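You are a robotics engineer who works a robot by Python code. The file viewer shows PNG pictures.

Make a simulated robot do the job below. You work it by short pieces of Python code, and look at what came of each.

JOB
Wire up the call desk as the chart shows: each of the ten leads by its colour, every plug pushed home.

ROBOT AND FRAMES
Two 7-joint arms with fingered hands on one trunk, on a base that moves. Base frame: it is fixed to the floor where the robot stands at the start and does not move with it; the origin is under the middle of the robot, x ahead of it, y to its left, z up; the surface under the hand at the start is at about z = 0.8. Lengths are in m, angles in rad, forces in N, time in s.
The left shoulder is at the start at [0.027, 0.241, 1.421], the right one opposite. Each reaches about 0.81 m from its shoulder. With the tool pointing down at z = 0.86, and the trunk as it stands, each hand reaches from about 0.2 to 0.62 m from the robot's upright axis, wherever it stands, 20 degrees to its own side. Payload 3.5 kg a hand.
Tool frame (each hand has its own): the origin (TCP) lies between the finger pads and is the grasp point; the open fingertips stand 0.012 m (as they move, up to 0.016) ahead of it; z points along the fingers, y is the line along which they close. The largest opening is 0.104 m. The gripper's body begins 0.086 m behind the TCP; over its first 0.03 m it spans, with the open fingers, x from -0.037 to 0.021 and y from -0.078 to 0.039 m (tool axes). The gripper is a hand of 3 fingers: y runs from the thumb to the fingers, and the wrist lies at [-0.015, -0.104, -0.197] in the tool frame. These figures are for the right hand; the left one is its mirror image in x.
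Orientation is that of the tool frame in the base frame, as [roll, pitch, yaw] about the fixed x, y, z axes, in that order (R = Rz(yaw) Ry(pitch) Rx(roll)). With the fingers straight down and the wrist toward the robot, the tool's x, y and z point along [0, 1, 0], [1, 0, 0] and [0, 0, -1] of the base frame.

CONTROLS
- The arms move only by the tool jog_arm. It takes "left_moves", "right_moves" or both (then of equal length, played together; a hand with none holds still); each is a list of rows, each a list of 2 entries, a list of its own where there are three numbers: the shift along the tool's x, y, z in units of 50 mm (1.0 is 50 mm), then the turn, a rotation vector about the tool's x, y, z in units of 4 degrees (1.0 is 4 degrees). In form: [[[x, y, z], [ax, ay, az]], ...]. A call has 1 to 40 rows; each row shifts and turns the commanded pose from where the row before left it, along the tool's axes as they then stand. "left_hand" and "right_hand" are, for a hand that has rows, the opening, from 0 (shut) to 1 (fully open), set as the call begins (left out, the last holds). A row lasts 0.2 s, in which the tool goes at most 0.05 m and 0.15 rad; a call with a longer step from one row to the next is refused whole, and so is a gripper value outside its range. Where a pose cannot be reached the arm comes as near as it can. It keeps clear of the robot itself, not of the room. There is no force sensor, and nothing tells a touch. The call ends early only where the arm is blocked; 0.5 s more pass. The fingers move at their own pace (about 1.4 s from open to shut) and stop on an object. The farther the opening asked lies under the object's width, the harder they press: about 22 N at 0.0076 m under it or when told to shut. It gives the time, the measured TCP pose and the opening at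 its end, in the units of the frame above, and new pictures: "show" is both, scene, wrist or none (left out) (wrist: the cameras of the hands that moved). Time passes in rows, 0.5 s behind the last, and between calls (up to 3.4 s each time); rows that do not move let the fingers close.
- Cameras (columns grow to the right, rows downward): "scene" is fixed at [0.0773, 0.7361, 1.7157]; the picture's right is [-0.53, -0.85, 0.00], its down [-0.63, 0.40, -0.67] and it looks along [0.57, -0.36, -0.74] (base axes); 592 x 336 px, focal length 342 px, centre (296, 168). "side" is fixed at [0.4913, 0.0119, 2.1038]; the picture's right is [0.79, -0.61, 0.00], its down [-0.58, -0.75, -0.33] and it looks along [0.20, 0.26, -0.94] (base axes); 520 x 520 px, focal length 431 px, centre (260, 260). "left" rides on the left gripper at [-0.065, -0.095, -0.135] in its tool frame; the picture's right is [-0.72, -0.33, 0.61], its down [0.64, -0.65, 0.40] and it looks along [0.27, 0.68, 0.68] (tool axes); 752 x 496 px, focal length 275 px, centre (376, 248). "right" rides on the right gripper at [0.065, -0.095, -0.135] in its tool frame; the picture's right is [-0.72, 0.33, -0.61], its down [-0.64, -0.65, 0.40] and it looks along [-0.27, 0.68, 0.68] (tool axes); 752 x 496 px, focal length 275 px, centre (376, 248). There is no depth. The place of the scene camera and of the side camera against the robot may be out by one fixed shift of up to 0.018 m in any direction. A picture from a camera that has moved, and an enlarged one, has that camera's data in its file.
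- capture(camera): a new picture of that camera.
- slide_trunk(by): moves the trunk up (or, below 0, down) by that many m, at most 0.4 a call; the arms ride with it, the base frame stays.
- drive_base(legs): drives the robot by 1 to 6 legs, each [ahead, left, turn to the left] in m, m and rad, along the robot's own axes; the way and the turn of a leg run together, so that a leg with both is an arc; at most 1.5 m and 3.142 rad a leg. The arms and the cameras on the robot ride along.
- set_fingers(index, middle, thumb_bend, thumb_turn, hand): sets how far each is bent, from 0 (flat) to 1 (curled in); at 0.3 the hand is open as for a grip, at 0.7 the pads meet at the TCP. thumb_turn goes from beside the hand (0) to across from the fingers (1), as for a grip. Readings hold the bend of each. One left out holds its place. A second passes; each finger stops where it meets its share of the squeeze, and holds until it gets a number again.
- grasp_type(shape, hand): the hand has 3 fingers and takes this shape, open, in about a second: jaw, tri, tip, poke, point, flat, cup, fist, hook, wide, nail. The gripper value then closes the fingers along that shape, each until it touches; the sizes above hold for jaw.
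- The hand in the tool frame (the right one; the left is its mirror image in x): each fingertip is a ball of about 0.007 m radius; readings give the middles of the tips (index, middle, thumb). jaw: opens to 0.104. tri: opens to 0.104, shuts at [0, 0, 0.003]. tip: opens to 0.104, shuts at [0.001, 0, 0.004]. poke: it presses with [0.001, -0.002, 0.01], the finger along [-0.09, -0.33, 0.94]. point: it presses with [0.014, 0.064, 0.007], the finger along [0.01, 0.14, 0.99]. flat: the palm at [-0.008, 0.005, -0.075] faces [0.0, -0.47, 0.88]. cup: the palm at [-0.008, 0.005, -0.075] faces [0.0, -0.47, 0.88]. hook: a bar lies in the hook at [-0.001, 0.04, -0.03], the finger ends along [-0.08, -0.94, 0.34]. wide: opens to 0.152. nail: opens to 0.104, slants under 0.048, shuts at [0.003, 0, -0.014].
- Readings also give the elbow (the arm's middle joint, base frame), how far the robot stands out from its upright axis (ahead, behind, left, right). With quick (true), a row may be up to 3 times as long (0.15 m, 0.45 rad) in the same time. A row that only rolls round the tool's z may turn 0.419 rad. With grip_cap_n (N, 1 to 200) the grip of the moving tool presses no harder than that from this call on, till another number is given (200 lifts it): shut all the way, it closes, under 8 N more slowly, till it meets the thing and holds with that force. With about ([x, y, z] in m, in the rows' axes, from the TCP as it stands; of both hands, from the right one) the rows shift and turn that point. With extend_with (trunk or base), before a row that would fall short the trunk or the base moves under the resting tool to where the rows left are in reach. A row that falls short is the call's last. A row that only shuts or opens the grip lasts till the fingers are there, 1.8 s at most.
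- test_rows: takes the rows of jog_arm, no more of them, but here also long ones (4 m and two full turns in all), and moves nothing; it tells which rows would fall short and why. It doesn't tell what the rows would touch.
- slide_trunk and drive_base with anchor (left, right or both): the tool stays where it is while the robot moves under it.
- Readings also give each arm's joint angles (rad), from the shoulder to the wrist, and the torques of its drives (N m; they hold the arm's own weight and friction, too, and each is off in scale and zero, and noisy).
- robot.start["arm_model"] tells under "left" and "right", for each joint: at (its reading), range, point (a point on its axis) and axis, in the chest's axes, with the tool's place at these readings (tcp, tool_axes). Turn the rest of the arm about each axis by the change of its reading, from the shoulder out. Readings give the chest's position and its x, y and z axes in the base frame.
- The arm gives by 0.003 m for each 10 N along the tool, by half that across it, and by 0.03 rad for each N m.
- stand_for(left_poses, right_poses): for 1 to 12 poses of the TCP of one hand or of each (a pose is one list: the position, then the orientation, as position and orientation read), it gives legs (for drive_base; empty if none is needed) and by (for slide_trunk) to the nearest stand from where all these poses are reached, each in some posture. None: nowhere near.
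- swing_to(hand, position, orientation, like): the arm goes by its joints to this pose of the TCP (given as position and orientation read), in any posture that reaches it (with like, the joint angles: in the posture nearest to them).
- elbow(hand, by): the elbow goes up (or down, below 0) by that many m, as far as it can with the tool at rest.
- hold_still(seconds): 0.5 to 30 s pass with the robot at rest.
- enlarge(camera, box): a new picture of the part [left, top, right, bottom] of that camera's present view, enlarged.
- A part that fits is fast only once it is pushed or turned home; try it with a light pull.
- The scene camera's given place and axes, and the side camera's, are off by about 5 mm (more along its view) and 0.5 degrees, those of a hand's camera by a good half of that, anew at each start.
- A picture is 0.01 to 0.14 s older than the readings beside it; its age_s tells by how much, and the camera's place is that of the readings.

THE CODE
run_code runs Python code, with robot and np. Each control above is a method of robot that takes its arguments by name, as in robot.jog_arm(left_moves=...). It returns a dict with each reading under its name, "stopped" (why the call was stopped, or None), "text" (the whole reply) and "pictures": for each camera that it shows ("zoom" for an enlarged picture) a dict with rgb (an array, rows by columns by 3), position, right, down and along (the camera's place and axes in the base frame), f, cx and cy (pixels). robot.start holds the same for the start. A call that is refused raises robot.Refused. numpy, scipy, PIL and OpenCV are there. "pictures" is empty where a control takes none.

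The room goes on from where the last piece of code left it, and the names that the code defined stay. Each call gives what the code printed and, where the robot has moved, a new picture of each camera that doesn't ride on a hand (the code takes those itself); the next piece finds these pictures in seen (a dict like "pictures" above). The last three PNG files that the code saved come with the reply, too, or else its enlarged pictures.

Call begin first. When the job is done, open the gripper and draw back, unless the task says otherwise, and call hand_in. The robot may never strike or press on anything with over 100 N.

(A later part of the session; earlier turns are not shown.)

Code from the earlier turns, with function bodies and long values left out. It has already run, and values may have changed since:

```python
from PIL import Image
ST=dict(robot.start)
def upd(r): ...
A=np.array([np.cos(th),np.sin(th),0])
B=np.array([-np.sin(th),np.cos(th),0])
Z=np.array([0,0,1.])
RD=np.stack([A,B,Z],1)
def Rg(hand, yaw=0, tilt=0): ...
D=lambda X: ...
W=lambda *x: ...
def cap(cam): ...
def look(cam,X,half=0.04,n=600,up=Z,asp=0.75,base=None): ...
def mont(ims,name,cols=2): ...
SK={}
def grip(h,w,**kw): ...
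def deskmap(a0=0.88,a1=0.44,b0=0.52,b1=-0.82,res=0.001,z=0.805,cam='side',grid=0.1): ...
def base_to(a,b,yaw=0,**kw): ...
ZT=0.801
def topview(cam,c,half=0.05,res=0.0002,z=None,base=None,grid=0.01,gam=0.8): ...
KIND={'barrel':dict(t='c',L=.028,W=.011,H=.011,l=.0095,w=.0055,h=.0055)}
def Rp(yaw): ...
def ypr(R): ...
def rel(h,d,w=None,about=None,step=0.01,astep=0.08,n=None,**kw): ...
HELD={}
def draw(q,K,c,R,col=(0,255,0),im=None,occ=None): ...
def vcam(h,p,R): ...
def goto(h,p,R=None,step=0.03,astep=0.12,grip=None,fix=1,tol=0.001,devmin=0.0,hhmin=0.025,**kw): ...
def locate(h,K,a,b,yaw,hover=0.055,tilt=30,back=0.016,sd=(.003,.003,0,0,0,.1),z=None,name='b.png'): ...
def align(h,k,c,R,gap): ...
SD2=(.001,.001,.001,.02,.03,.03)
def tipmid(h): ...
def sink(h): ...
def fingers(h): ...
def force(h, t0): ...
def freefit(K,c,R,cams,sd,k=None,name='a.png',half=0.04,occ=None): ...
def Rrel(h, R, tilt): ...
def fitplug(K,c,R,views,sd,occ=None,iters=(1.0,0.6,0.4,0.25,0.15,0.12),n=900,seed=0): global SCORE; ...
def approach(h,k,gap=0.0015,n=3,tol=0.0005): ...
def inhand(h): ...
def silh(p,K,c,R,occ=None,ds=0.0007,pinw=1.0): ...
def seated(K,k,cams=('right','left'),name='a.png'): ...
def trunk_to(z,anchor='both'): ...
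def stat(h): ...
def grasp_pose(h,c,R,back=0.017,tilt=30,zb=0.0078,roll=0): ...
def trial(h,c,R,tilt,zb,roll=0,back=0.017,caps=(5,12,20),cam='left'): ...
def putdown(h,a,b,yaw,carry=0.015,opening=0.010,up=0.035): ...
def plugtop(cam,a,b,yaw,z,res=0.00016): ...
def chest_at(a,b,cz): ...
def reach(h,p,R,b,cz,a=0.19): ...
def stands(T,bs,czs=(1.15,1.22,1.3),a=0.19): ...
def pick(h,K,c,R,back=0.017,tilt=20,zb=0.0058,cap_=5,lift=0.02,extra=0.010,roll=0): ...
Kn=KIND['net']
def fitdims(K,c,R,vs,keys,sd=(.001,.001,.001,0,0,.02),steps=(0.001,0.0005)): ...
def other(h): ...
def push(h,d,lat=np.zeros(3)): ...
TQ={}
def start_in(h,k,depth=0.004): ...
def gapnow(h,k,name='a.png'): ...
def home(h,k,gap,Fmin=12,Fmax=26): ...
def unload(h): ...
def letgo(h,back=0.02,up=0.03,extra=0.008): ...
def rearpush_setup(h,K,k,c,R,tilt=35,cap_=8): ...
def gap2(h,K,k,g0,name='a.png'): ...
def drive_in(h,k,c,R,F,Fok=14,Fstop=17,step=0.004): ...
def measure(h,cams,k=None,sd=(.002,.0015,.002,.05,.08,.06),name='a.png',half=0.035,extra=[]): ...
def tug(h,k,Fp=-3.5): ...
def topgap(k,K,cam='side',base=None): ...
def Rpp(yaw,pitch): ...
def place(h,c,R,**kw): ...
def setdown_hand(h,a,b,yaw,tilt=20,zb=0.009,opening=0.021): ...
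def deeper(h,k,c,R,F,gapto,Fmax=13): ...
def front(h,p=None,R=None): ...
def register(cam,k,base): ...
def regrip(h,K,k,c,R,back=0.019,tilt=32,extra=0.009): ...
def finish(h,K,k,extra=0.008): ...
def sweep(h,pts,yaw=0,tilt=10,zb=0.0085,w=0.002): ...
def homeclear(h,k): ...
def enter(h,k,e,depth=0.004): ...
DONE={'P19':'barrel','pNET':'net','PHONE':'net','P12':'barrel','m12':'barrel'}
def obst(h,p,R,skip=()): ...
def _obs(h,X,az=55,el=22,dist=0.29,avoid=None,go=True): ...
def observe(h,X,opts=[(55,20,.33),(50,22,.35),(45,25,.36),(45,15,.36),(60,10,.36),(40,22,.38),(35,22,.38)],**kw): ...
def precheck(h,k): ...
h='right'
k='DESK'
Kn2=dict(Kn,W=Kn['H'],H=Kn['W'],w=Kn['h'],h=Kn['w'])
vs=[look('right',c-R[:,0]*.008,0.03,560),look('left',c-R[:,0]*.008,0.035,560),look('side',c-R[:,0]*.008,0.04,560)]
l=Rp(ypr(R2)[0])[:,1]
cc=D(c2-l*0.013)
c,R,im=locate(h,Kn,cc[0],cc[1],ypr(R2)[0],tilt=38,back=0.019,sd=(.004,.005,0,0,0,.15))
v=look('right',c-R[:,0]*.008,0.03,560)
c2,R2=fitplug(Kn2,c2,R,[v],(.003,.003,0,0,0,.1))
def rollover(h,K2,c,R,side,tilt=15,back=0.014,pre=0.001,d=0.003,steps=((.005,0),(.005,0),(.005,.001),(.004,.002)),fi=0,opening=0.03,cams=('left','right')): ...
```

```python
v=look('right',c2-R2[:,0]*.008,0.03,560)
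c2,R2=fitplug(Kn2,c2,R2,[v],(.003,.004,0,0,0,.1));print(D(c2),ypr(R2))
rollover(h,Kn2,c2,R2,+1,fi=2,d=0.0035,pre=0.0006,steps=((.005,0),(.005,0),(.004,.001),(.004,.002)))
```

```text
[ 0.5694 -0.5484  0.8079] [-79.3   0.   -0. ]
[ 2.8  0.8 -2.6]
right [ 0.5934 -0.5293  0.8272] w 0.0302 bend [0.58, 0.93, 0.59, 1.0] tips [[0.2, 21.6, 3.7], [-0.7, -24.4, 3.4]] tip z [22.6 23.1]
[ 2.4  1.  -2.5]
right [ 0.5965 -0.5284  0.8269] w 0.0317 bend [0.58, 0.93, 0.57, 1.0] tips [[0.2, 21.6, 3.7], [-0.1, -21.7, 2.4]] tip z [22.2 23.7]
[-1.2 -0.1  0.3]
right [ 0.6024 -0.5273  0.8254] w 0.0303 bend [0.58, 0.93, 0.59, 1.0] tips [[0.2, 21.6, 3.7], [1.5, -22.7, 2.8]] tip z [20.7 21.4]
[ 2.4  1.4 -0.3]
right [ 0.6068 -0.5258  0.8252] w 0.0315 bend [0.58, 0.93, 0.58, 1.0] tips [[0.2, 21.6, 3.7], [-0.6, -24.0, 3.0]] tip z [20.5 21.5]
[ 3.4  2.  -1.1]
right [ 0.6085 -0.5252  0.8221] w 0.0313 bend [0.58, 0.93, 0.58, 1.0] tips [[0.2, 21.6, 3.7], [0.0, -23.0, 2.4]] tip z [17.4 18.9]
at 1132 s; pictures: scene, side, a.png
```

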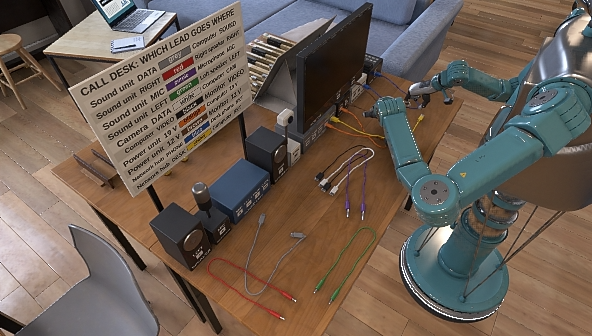

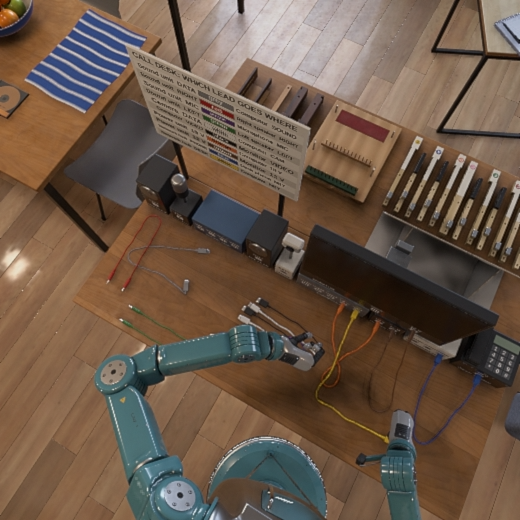

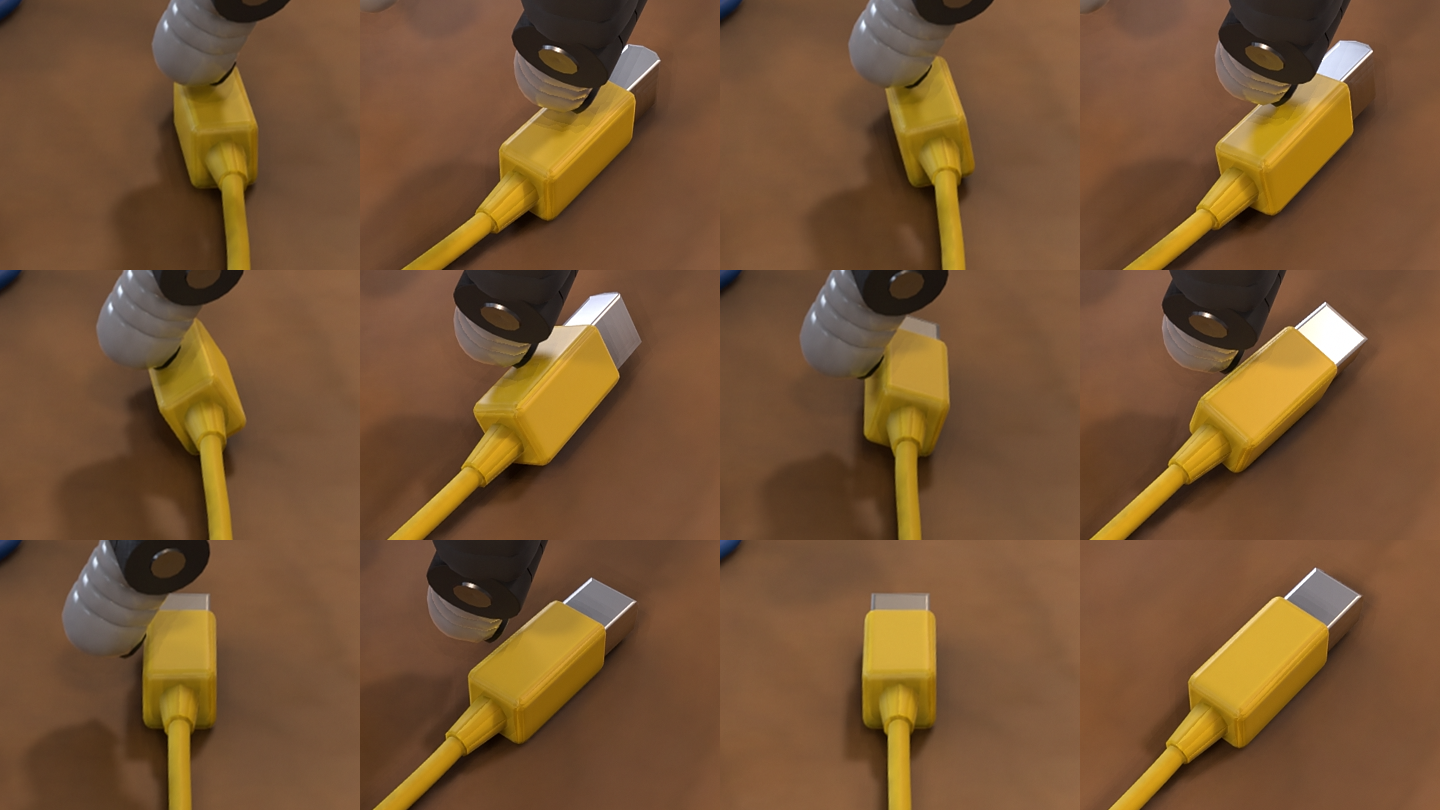

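```python
l=Rp(ypr(R2)[0])[:,1];cc=D(c2+l*0.009)
c,R,im=locate(h,Kn,cc[0],cc[1],-77,tilt=38,back=0.019,sd=(.003,.004,0,0,0,.12))
pick(h,Kn,c,R,back=0.0185,tilt=38,zb=0.007,cap_=6)
grip(h,0,grip_cap_n=12)
c,R,vs=measure(h,[h,'left'],None)
```

```text
located [ 0.5734 -0.5474  0.807 ] [-89.7   0.   -0. ] shift [-4.8 -0.7 -0. ]
down F [ 0.4 -1.5 -2. ]
right [ 0.5727 -0.5253  0.8119] w 0.0232 bend [0.6, 0.93, 0.61, 1.0] tips [[0.1, 19.0, 4.1], [-0.4, -18.9, 2.6]] tip z [7.5 9.3]
right [ 0.5738 -0.5272  0.8309] w 0.0065 bend [0.65, 0.97, 0.67, 1.0] tips [[1.0, 10.8, 4.3], [-0.1, -13.8, 3.0]] tip z [25.8 27.7]
  plug [ 0.5724 -0.5484  0.8277] ypr [-91.3   0.6  -1.6] grip (array([-19.5,  -0.3,   0.1]), np.float64(23.7))
at 1140 s; pictures: scene, side, b.png, a.png
```

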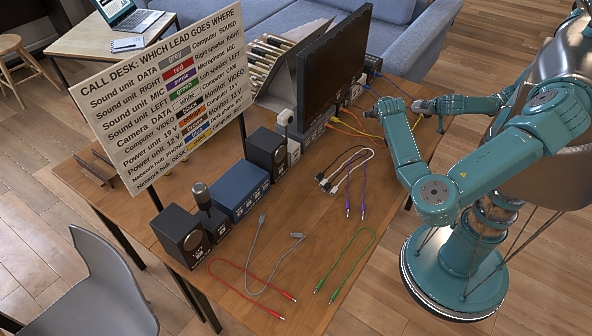

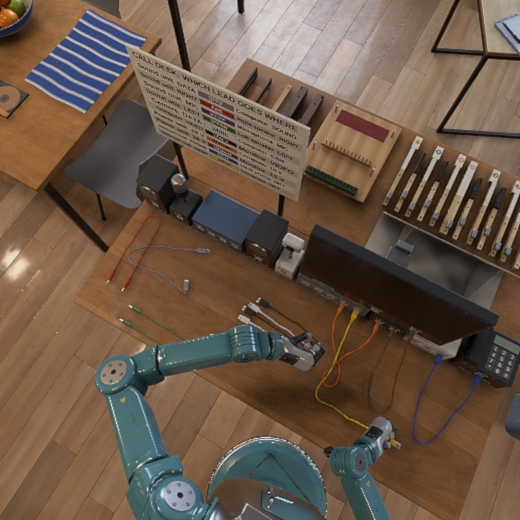

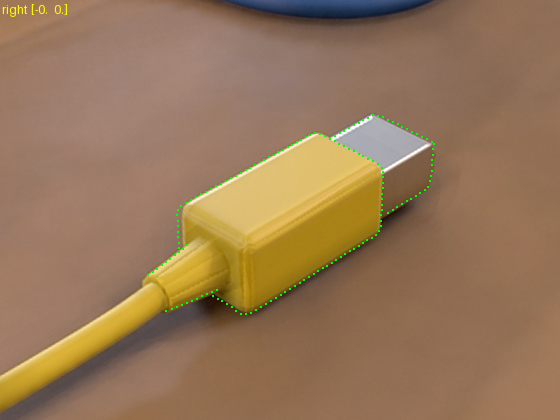

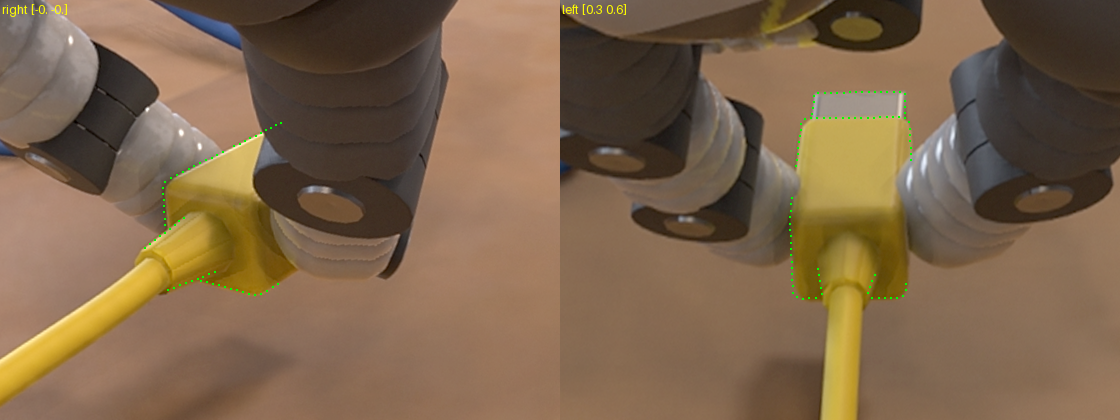

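```python
grip(h,0,grip_cap_n=15)
place(h,W(0.64,-0.545,0.86),Rp(-45),step=0.015,fix=0)
place(h,W(0.73,-0.53,0.862),Rp(-10),step=0.015,fix=0)
trunk_to(1.17)
precheck(h,k)
place(h,W(0.80,-0.515,0.85),Rp(0),step=0.012,fix=0)
observe('left',SK[k])
c,R,vs=measure(h,[h,'left'],None,sd=(.002,.002,.002,.06,.12,.12))
p=cap('left');Image.fromarray(p['rgb']).save('b.png')
```

```text
chest [ 0.2437 -0.3691  1.1712]
elbow 1.24 err 0.000 margin 0.86 front 23.0 hands 0.236 obst -0.020
  plug [ 0.7998 -0.5153  0.8466] ypr [-2.   0.6 -3.4] grip (array([-19.7,   0.1,   0.4]), np.float64(23.4))
at 1149 s; pictures: scene, side, a.png, b.png
```

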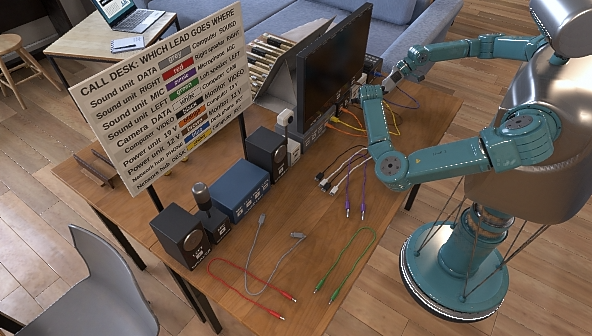

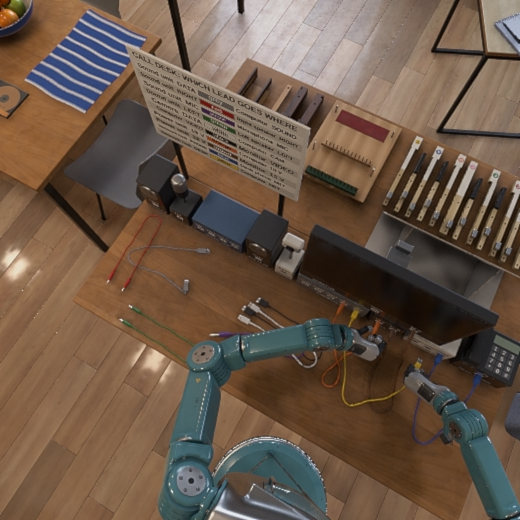

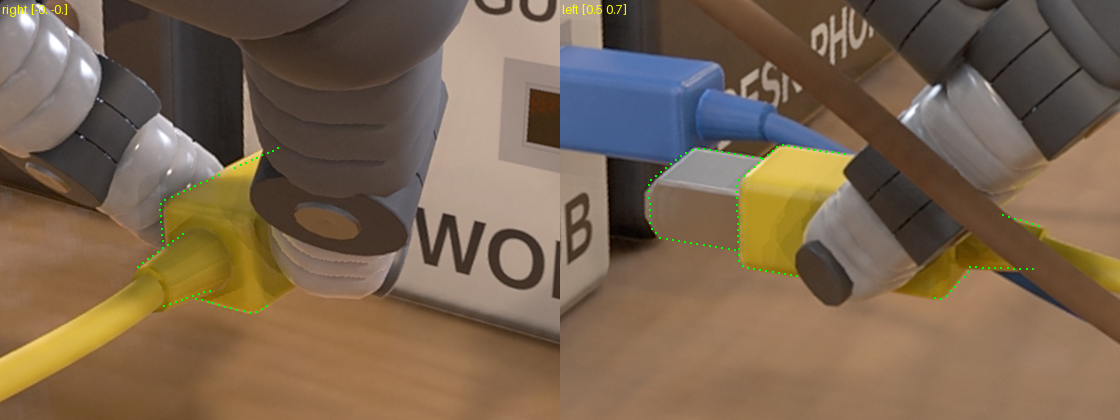

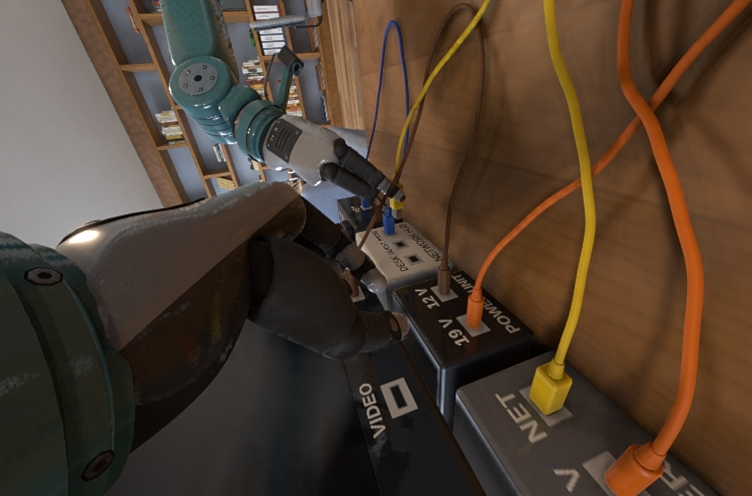

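```python
grip(h,0,grip_cap_n=20)
place(h,W(0.828,-0.51,0.842),Rp(0),step=0.01,fix=0)
c,R,e=approach(h,k,gap=0.002)
v=look('left',W(0.81,-0.46,0.88),0.09,700);v2=look('side',W(0.81,-0.46,0.88),0.09,700)
mont([Image.fromarray(v['rgb']),Image.fromarray(v2['rgb'])],'b.png')
```

```text
tip [-4.3  0.2  0.6] gap 17.1 ypr [1.1 0.7 1.6] grip [-20.1  -0.2   1.1] reg 0.49 0.56
  tip [-2.1  0.3  0.1] gap 14.9 ypr [0.6 0.3 0.2] grip [-19.9   0.5   1.4] reg 0.46 0.52
at 1152 s; pictures: scene, side, a.png, b.png
```

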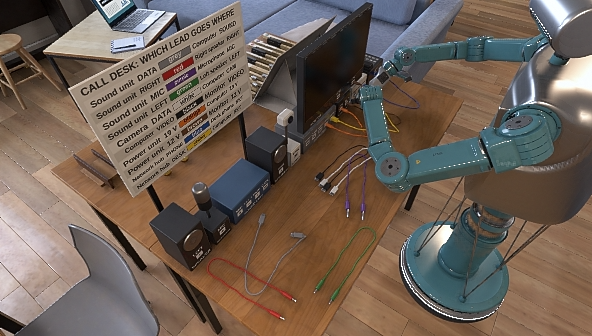

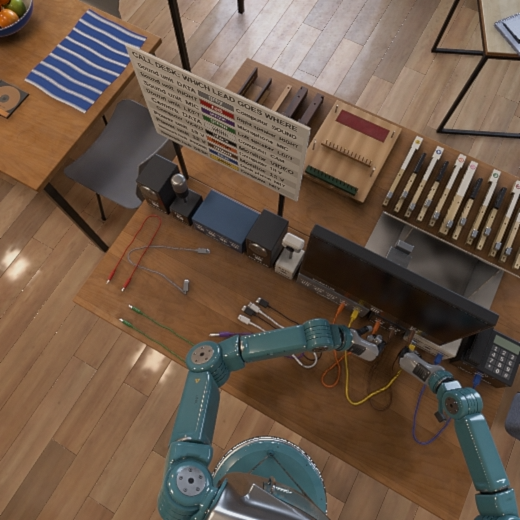

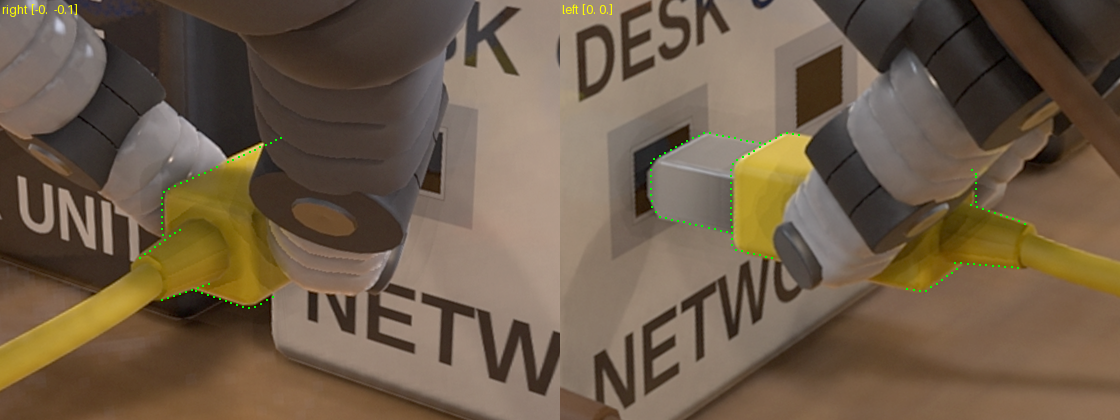

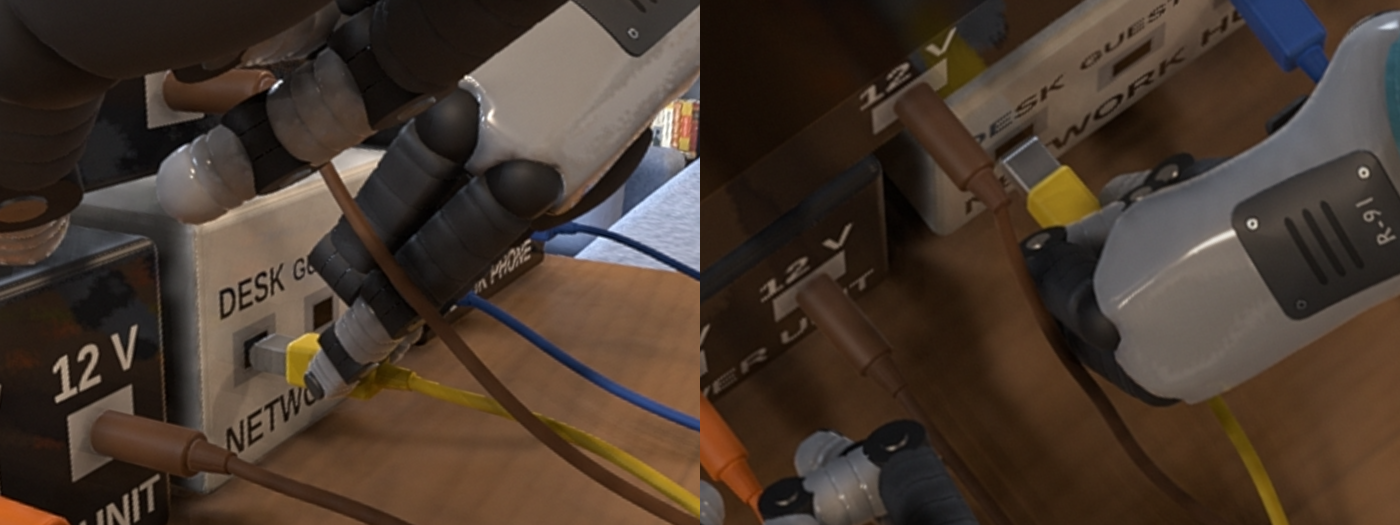

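```python
c,R,F=enter(h,k,e)
c,R,F=drive_in(h,k,c,R,F,Fok=14,Fstop=18,step=.004)
```

```text
pushed 6.1 F [ 8.5  1.5 -1.1] w 0.006
  tip [0.1 2.6 0.2] gap 12.6 ypr [ 3.5  0.9 -0.1] grip [-18.9  -0.    1.2] reg 0.51 0.43
 pushed 8.0 F [19.9  4.4 -2.5] w 0.0058
  tip [ 0.7  1.2 -0.5] gap 12.1 ypr [5.2 2.7 0.1] grip [-18.3   0.7   2.7] reg 0.45 0.45
at 1155 s; pictures: scene, side, b.png, a.png
```

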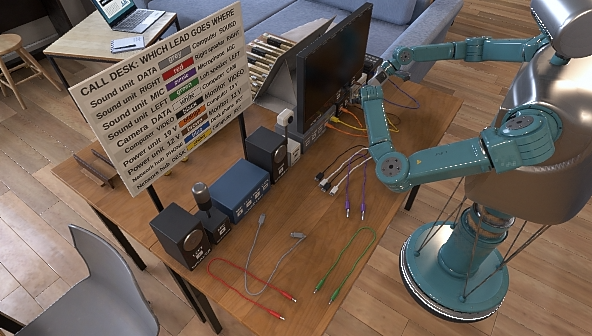

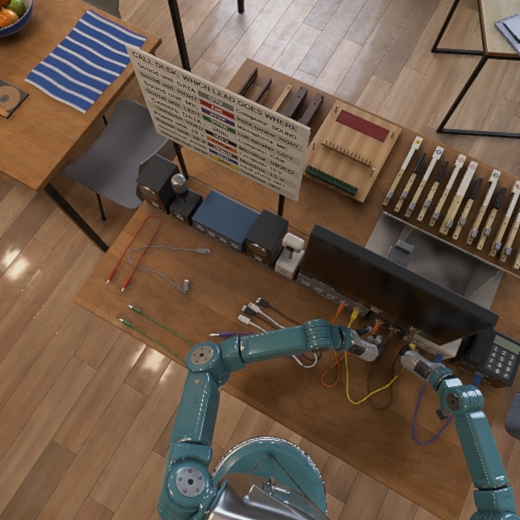

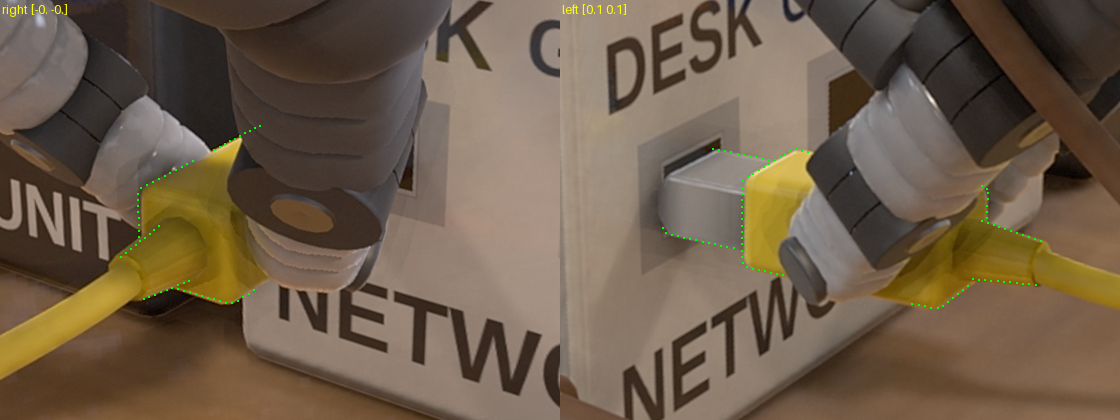

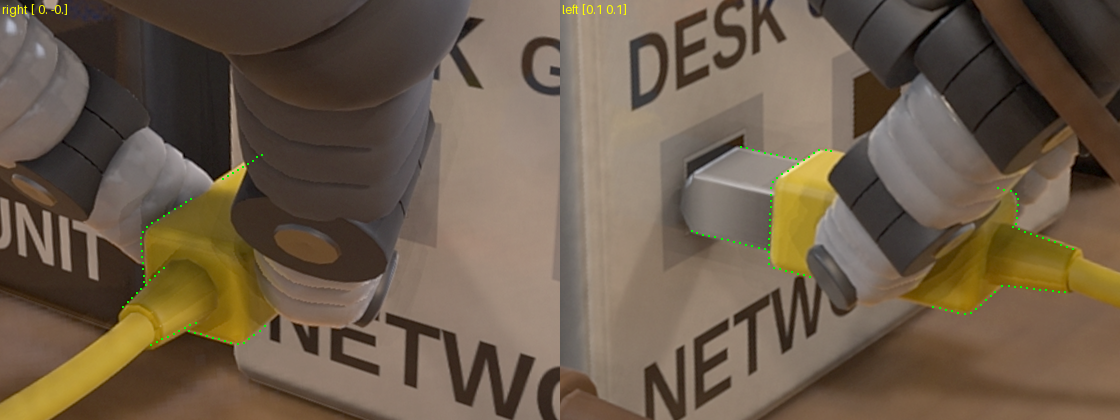

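```python
unload(h);rel(h,-A*0.004,step=0.002)
c,R,vs=measure(h,[h,'left'],k,sd=(.003,.002,.002,.04,.06,.06))
align(h,k,c,R,0.0015)
c,R,vs=measure(h,[h,'left'],k,sd=SD2)
align(h,k,c,R,0.001)
c,R,vs=measure(h,[h,'left'],k,sd=SD2)
print(SD2,force(h,TQ[h]))
```

```text
tip [-4.2  3.3  1.1] gap 16.9 ypr [ 7.7  0.6 -2.7] grip [-19.8   1.2   2.3] reg 0.53 0.56
  tip [-2.4  0.9 -0.8] gap 15.2 ypr [-0.4  0.2 -1.8] grip [-19.7   0.1   1.7] reg 0.49 0.49
  tip [-0.7 -0.9  0.6] gap 13.5 ypr [ 0.   0.3 -0.5] grip [-20.5   0.7   1.5] reg 0.49 0.52
(0.001, 0.001, 0.001, 0.02, 0.03, 0.03) [ 3.   1.5 -1.7]
at 1160 s; pictures: scene, side, a.png
```

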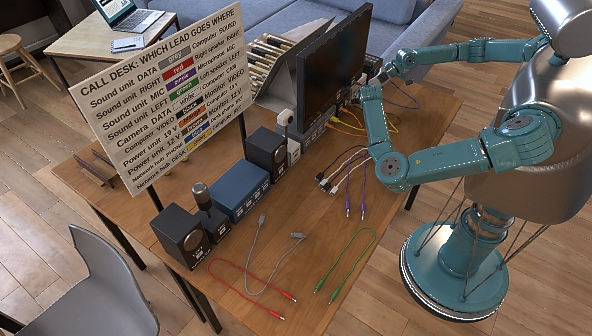

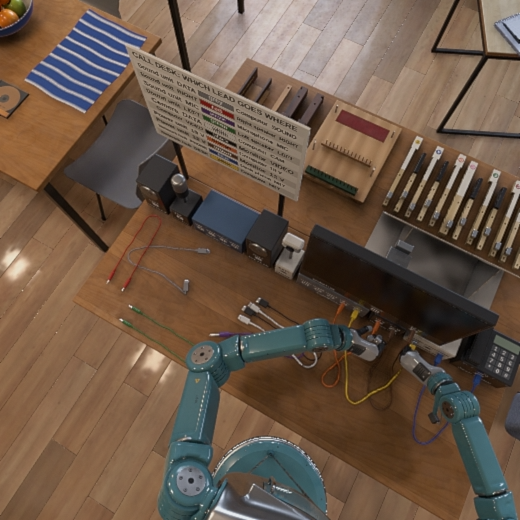

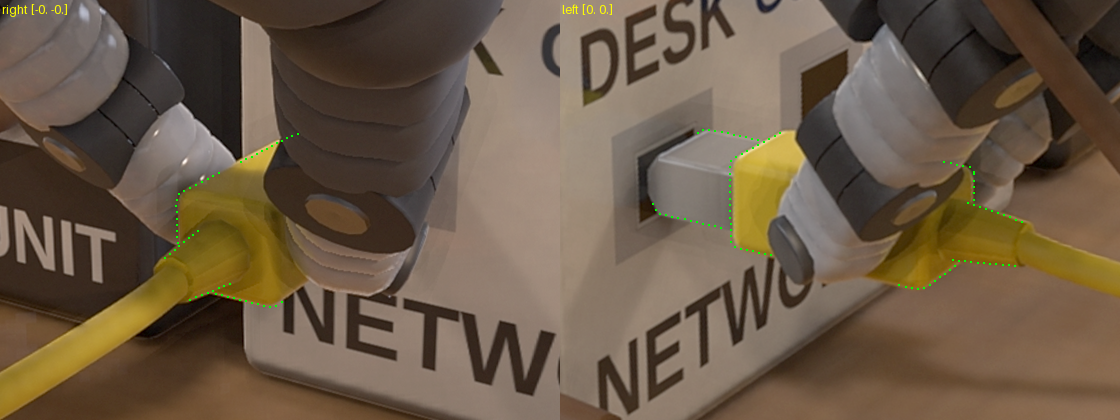

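```python
def feed(h,k,c,R,depth=0.003,n=8,newzero=False):
    K=HELD[h]['K']
    if newzero: TQ[h]=np.array(ST[h+'_joint torques'])
    F=force(h,TQ[h])
    for i in range(n):
        e=D(c+R[:,0]*K['l']-SK[k])
        if e[0]>depth-0.0008: return c,R,F,True
        lat=-(B*e[1]+Z*e[2]);off=np.hypot(e[1],e[2])
        if F[0]>6 and e[0]<0.0015: d=-0.0015
        elif off>0.0012 and e[0]>-0.0015: d=0.0
        else: d=min(depth-e[0],0.0025)
        F=push(h,d,lat*(0.9 if e[0]<0.001 else 0.5))
        c,R,vs=measure(h,[h,other(h)],k,sd=(.002,.001,.001,.02,.03,.03),name='b.png')
    return c,R,F,False
c,R,F,ok=feed(h,k,c,R)
if ok: c,R,F=drive_in(h,k,c,R,F,Fok=14,Fstop=18,step=.004)
```

```text
pushed 2.5 F [ 1.1  1.3 -0.1] w 0.0031
  tip [ 1.2  0.6 -0.7] gap 11.6 ypr [ 0.7  0.6 -1.4] grip [-19.7   0.5   2. ] reg 0.49 0.46
 pushed 1.8 F [ 1.8  0.5 -0.1] w 0.0031
  tip [1.7 0.8 0.2] gap 11.1 ypr [ 1.2  2.  -1.2] grip [-20.5   0.9   1.5] reg 0.49 0.44
 pushed 1.3 F [ 4.2  0.5 -0.8] w 0.0031
  tip [ 3.2 -0.2 -0.1] gap 9.6 ypr [ 1.   0.5 -0.2] grip [-19.5  -0.2   1.8] reg 0.49 0.44
 pushed 4.0 F [ 6.6  0.8 -0.9] w 0.0019
  tip [ 5.9 -0.2 -0.1] gap 6.9 ypr [-0.1 -1.   0.2] grip [-19.6  -1.1   1.7] reg 0.50 0.42
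 pushed 4.0 F [10.9  0.5 -1.4] w 0.0019
  tip [7.7 0.1 0.2] gap 5.1 ypr [-1.   0.6  0.5] grip [-18.7  -0.6   0.5] reg 0.51 0.41
 pushed 4.0 F [17.9  0.3 -2.1] w 0.0019
  tip [ 8.8 -0.8 -0.3] gap 4.0 ypr [-2.3 -0.1 -0. ] grip [-18.3   0.    1.5] reg 0.51 0.40
 pushed 4.0 F [16.1 -1.1 -1.2] w 0.0019
  tip [13.  -1.  -0.6] gap -0.2 ypr [-1.3 -1.   0.3] grip [-18.   -0.2   1.1] reg 0.54 0.37
at 1165 s; pictures: scene, side, b.png, a.png
```

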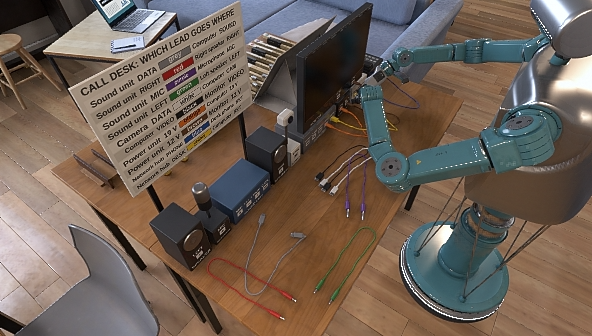

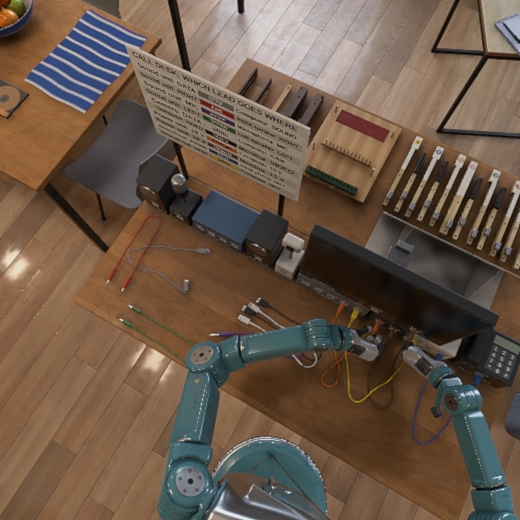

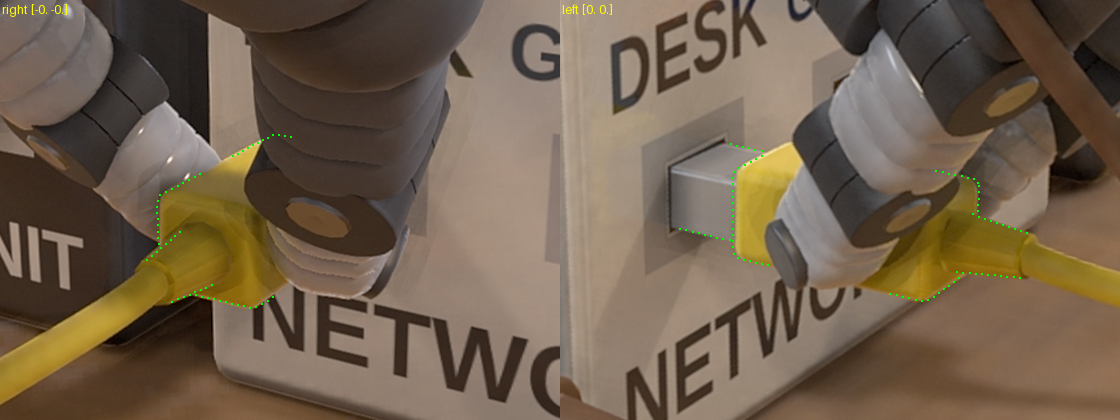

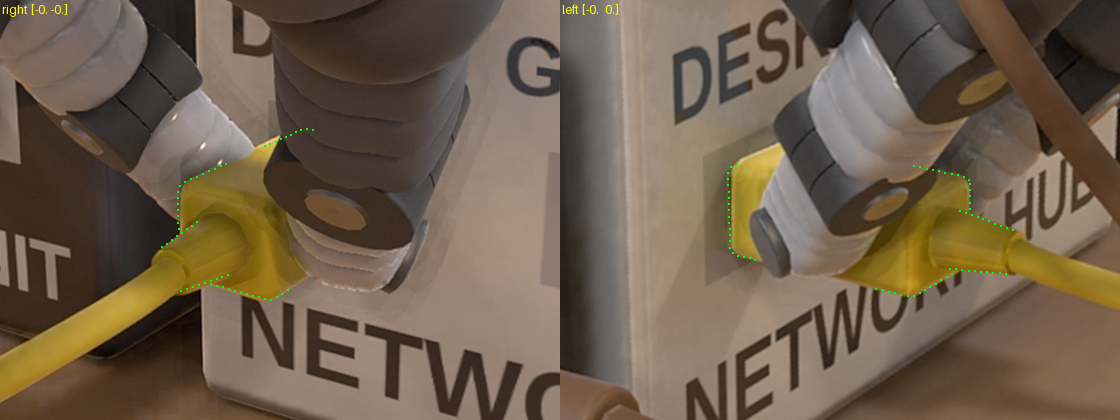

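```python
push(h,0.001);unload(h);grip(h,Kn['W']+0.008,grip_cap_n=6)
rel(h,-A*0.022+Z*0.008,step=0.007);rel(h,-A*0.02+Z*0.018-B*0.003,step=0.008);rel(h,-A*0.01+Z*0.02-B*0.025,step=0.01)
c,R=seated(Kn,k);DONE['DESK']='net'
goto('right',W(0.70,-0.56,0.98),None,fix=0);goto('left',W(0.70,-0.28,0.99),None,fix=0)
base=cap('side');mont([topgap(x,KIND[DONE[x]],base=base) for x in('DESK','m12','P12','NET')],'b.png',4)
deskmap(0.88,0.44,0.2,-0.80).save('c.png')
```

```text
pushed 1.0 F [19.6  0.1 -2.6] w 0.0019
plug [ 0.855  -0.4825  0.8407] [-0.1 -0.6 -0. ] tip-socket [ 1.82 -0.12 -0.41] shoulder [-0.28 -0.12 -0.39]
at 1175 s; pictures: scene, side, a.png, b.png, c.png
```

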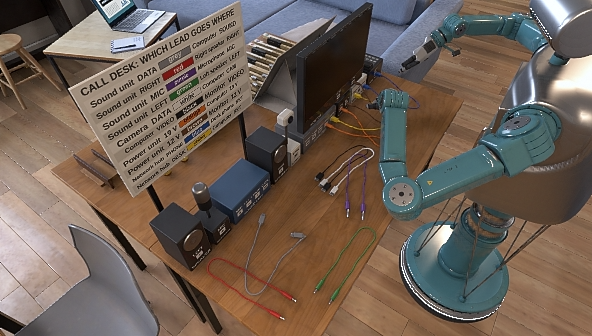

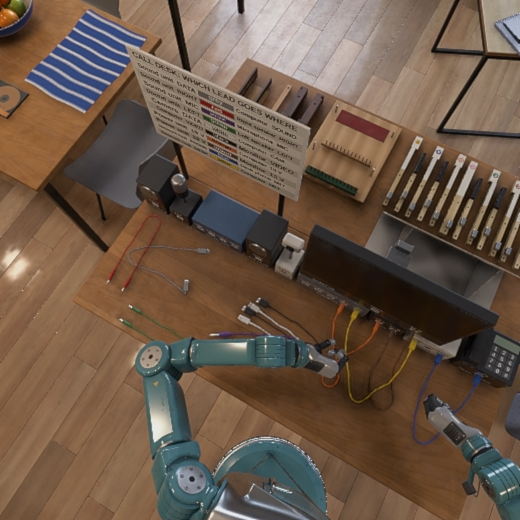

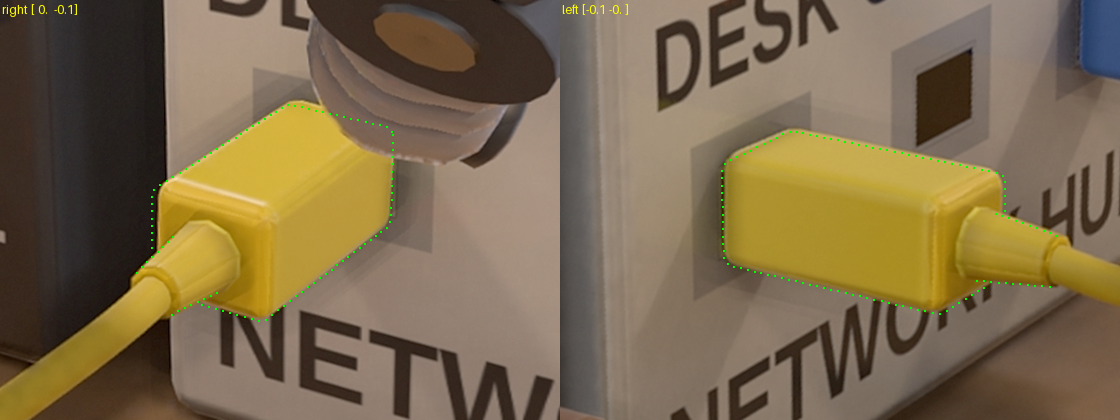

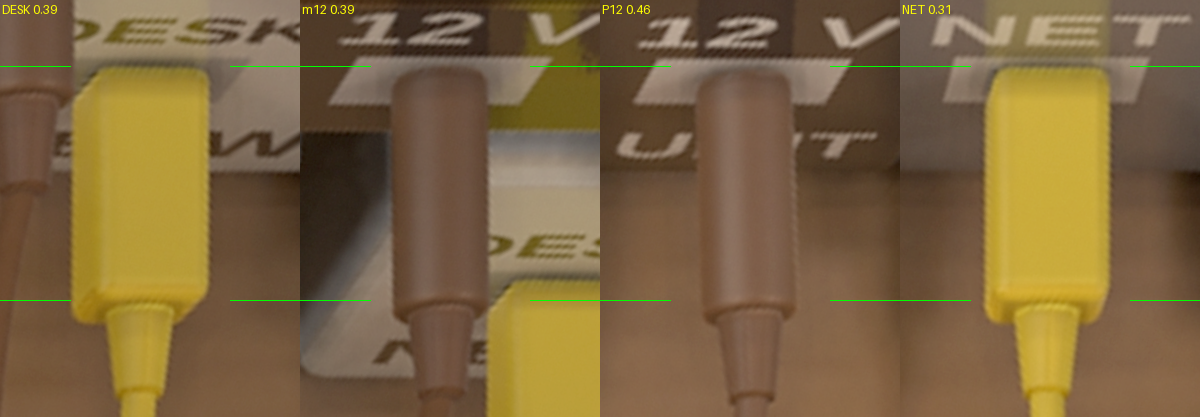

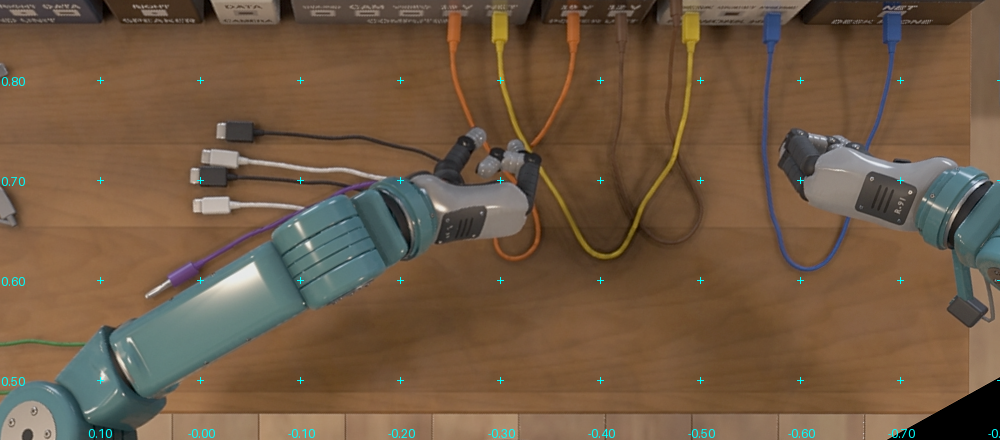

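```python
base_to(0.19,-0.08);trunk_to(1.25)
goto('left',W(0.62,0.22,1.0),Rg('left',-20,25),fix=0)
goto('right',W(0.66,-0.38,1.0),Rg('right',20,25),fix=0)
deskmap(0.82,0.48,0.12,-0.36,res=0.0004,grid=0.05).save('c.png')
topview('side',W(0.67,-0.19,0.805),0.08,0.0002).save('b.png')
```

```text
base at [ 0.1892 -0.0774] -0.7
chest [ 0.2237 -0.0722  1.2496]
at 1183 s; pictures: scene, side, c.png, b.png
```

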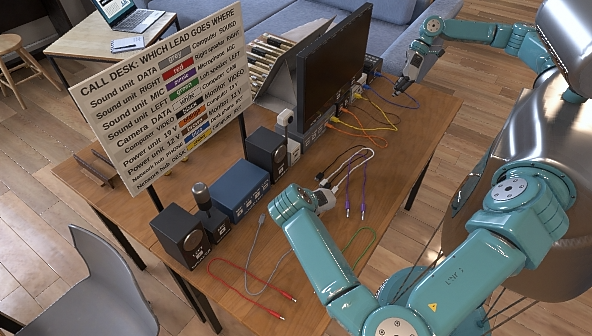

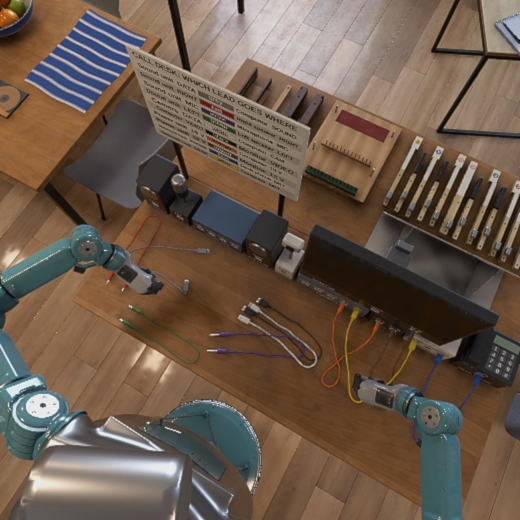

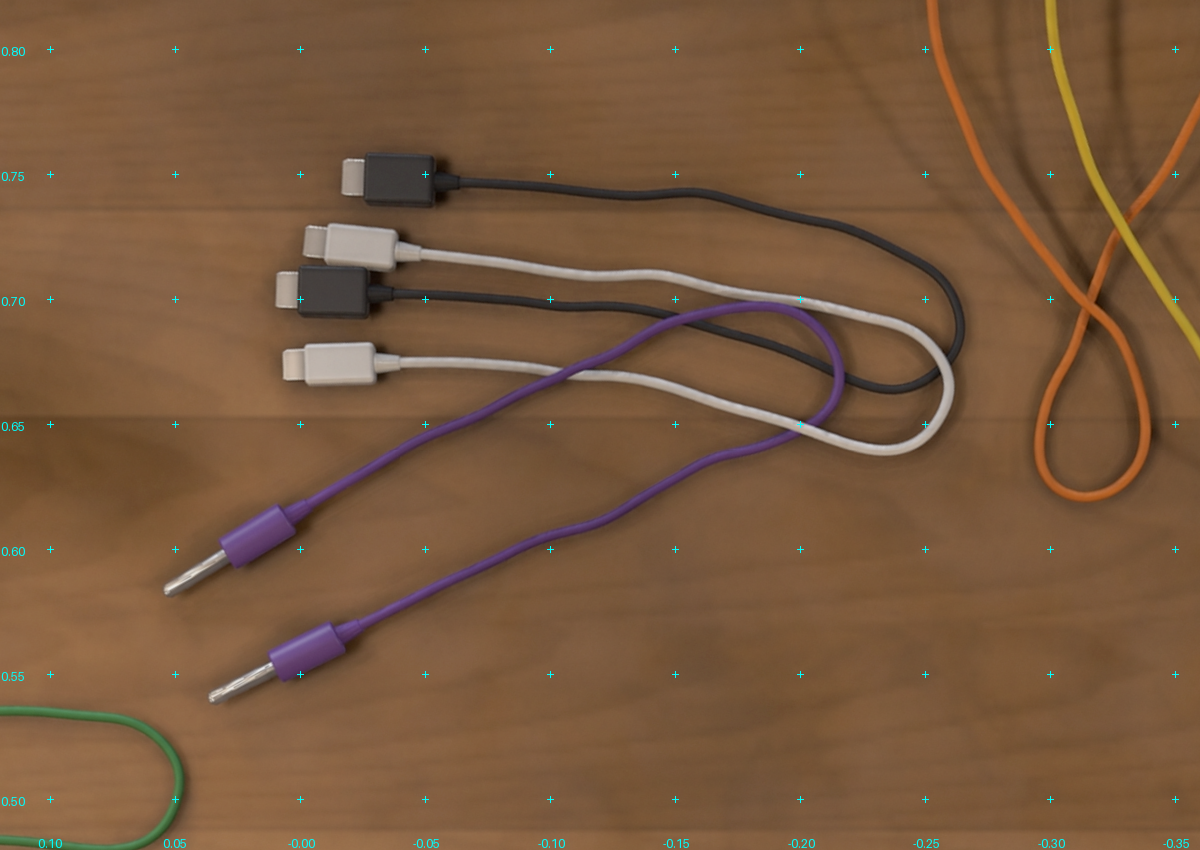

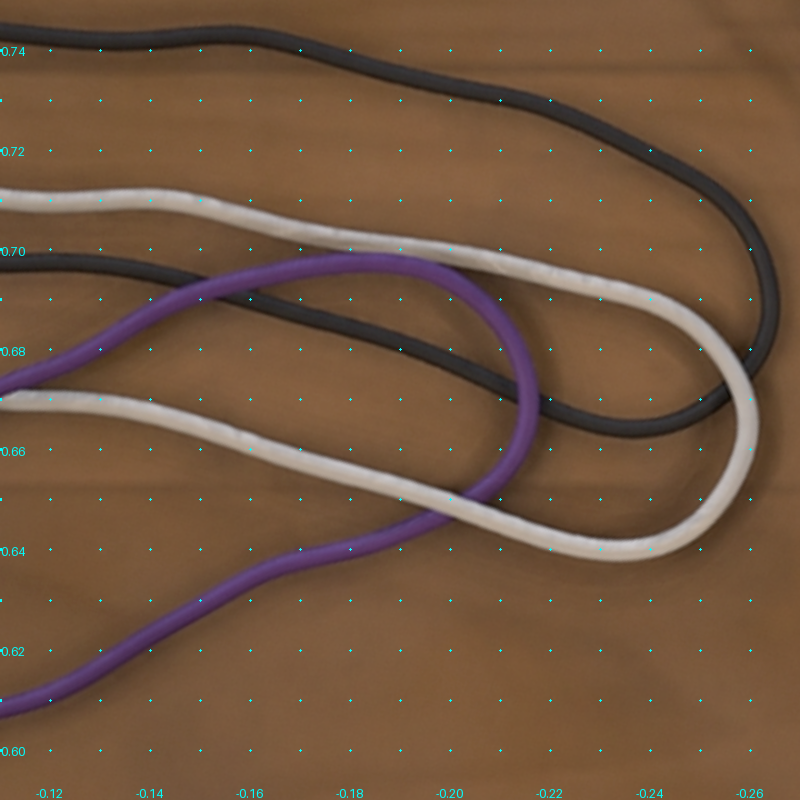

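```python
Km=KIND['mic'];h='left'
def hp(h,c,R,back,tilt,shape):
    tm=np.array([0.0025*(1 if h=='right' else -1),0,-0.0148]) if shape=='nail' else np.array([0,0,0.0035])
    Rh=R@RD.T@Rg(h,0,tilt);return h,c-R[:,0]*back-Rh@tm,Rh
T=[hp(h,W(0.597,0.03,0.808),Rp(118),0.02,24,'nail'),hp(h,W(0.66,-0.1,1.0),Rpp(70,20),0.02,24,'nail'),hp(h,W(0.68,-0.19,1.2),Rpp(30,35),0.02,24,'nail'),hp(h,W(0.68,-0.2,1.40),Rpp(10,40),0.02,24,'nail'),hp(h,W(0.53,0.0,0.808),Rp(90),0.02,24,'nail')]
stands(T,[-0.1,-0.2,-0.3],czs=(1.2,1.27,1.34))
```

```text
1.2 -0.10:[0.17, 0.23, 0.34, 0.47, 0.33] | -0.20:[0.29, 0.33, 0.39, 0.66, 0.25] | -0.30:[0.3, 0.24, 0.17, 0.58, 0.15]
1.27 -0.10:[0.28, 0.23, 0.33, 0.51, 0.42] | -0.20:[0.41, 0.26, 0.38, 0.55, 0.51] | -0.30:[0.54, 0.2, 0.15, 0.41, 0.42]
1.34 -0.10:[0.39, 0.23, 0.34, 0.53, 0.48] | -0.20:[0.53, 0.39, 0.4, 0.43, 0.68] | -0.30:[0.67, 0.55, 0.2, 0.28, 0.72]
at 1183 s; pictures: none, as the robot has not moved
```

```python
goto('right',W(0.62,-0.42,1.02),Rg('right',20,25),fix=0)
base_to(0.19,-0.20);trunk_to(1.30)
goto('left',W(0.60,0.03,0.93),Rg('left',60,15),fix=0)
goto('left',W(0.585,0.0,0.89),Rg('left',118,12),fix=0)
# closed tips lie along y; with yaw 118 they span the gap, so use yaw 28 to have them along the plugs
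goto('left',W(0.585,0.0,0.87),Rg('left',28,10),fix=0)
sweep('left',[(0.583,0.003),(0.556,-0.011)],yaw=28)
goto('left',W(0.62,-0.02,0.90),Rg('left',118,24),fix=0)
upd(robot.grasp_type(shape='nail',hand='left'))
c,R,im=locate(h,Km,0.597,0.030,118,tilt=24,back=0.02)
```

```text
base at [ 0.1926 -0.1926] -0.7
chest [ 0.2144 -0.1936  1.2982]
[ 0.6 -1.3 -0.7]
located [0.5968 0.0301 0.808 ] [121.3   0.    0. ] shift [-0.2  0.1  0. ]
at 1207 s; pictures: scene, side, b.png
```

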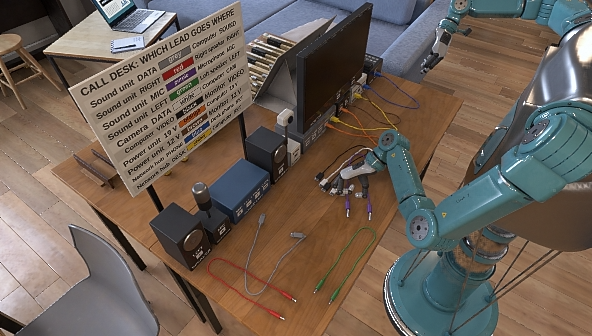

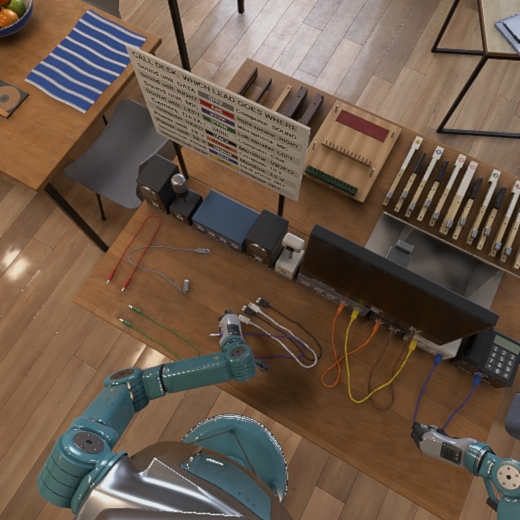

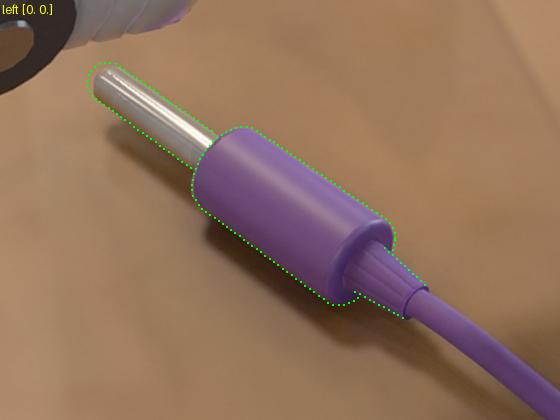

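```python
im=topview('left',W(0.575,0.0,0.808),0.07,0.0002);im.save('c.png')
pick(h,Km,c,R,back=0.018,tilt=24,zb=0.0064,cap_=5,lift=0.012,extra=0.009)
HELD[h]['roll']=0
grip(h,0,grip_cap_n=20)
c,R,vs=measure(h,[h],None)
```

```text
down F [ 0.8 -0.2 -3.3]
left [0.5992 0.0199 0.7958] w 0.0244 bend [0.72, 0.93, 0.5, 1.0] tips [[-1.7, 19.3, -13.9], [-2.5, -19.9, -15.4]] tip z [6.7 7.9]
left [0.5996 0.0205 0.8063] w 0.0093 bend [0.74, 0.98, 0.5, 1.0] tips [[-3.2, 11.0, -13.3], [-2.1, -13.9, -15.4]] tip z [16.1 18.6]
  plug [0.5941 0.0309 0.8172] ypr [124.1   3.3   0. ] grip (array([-20. ,   3.8,   2.2]), np.float64(24.2))
at 1214 s; pictures: scene, side, c.png, a.png
```

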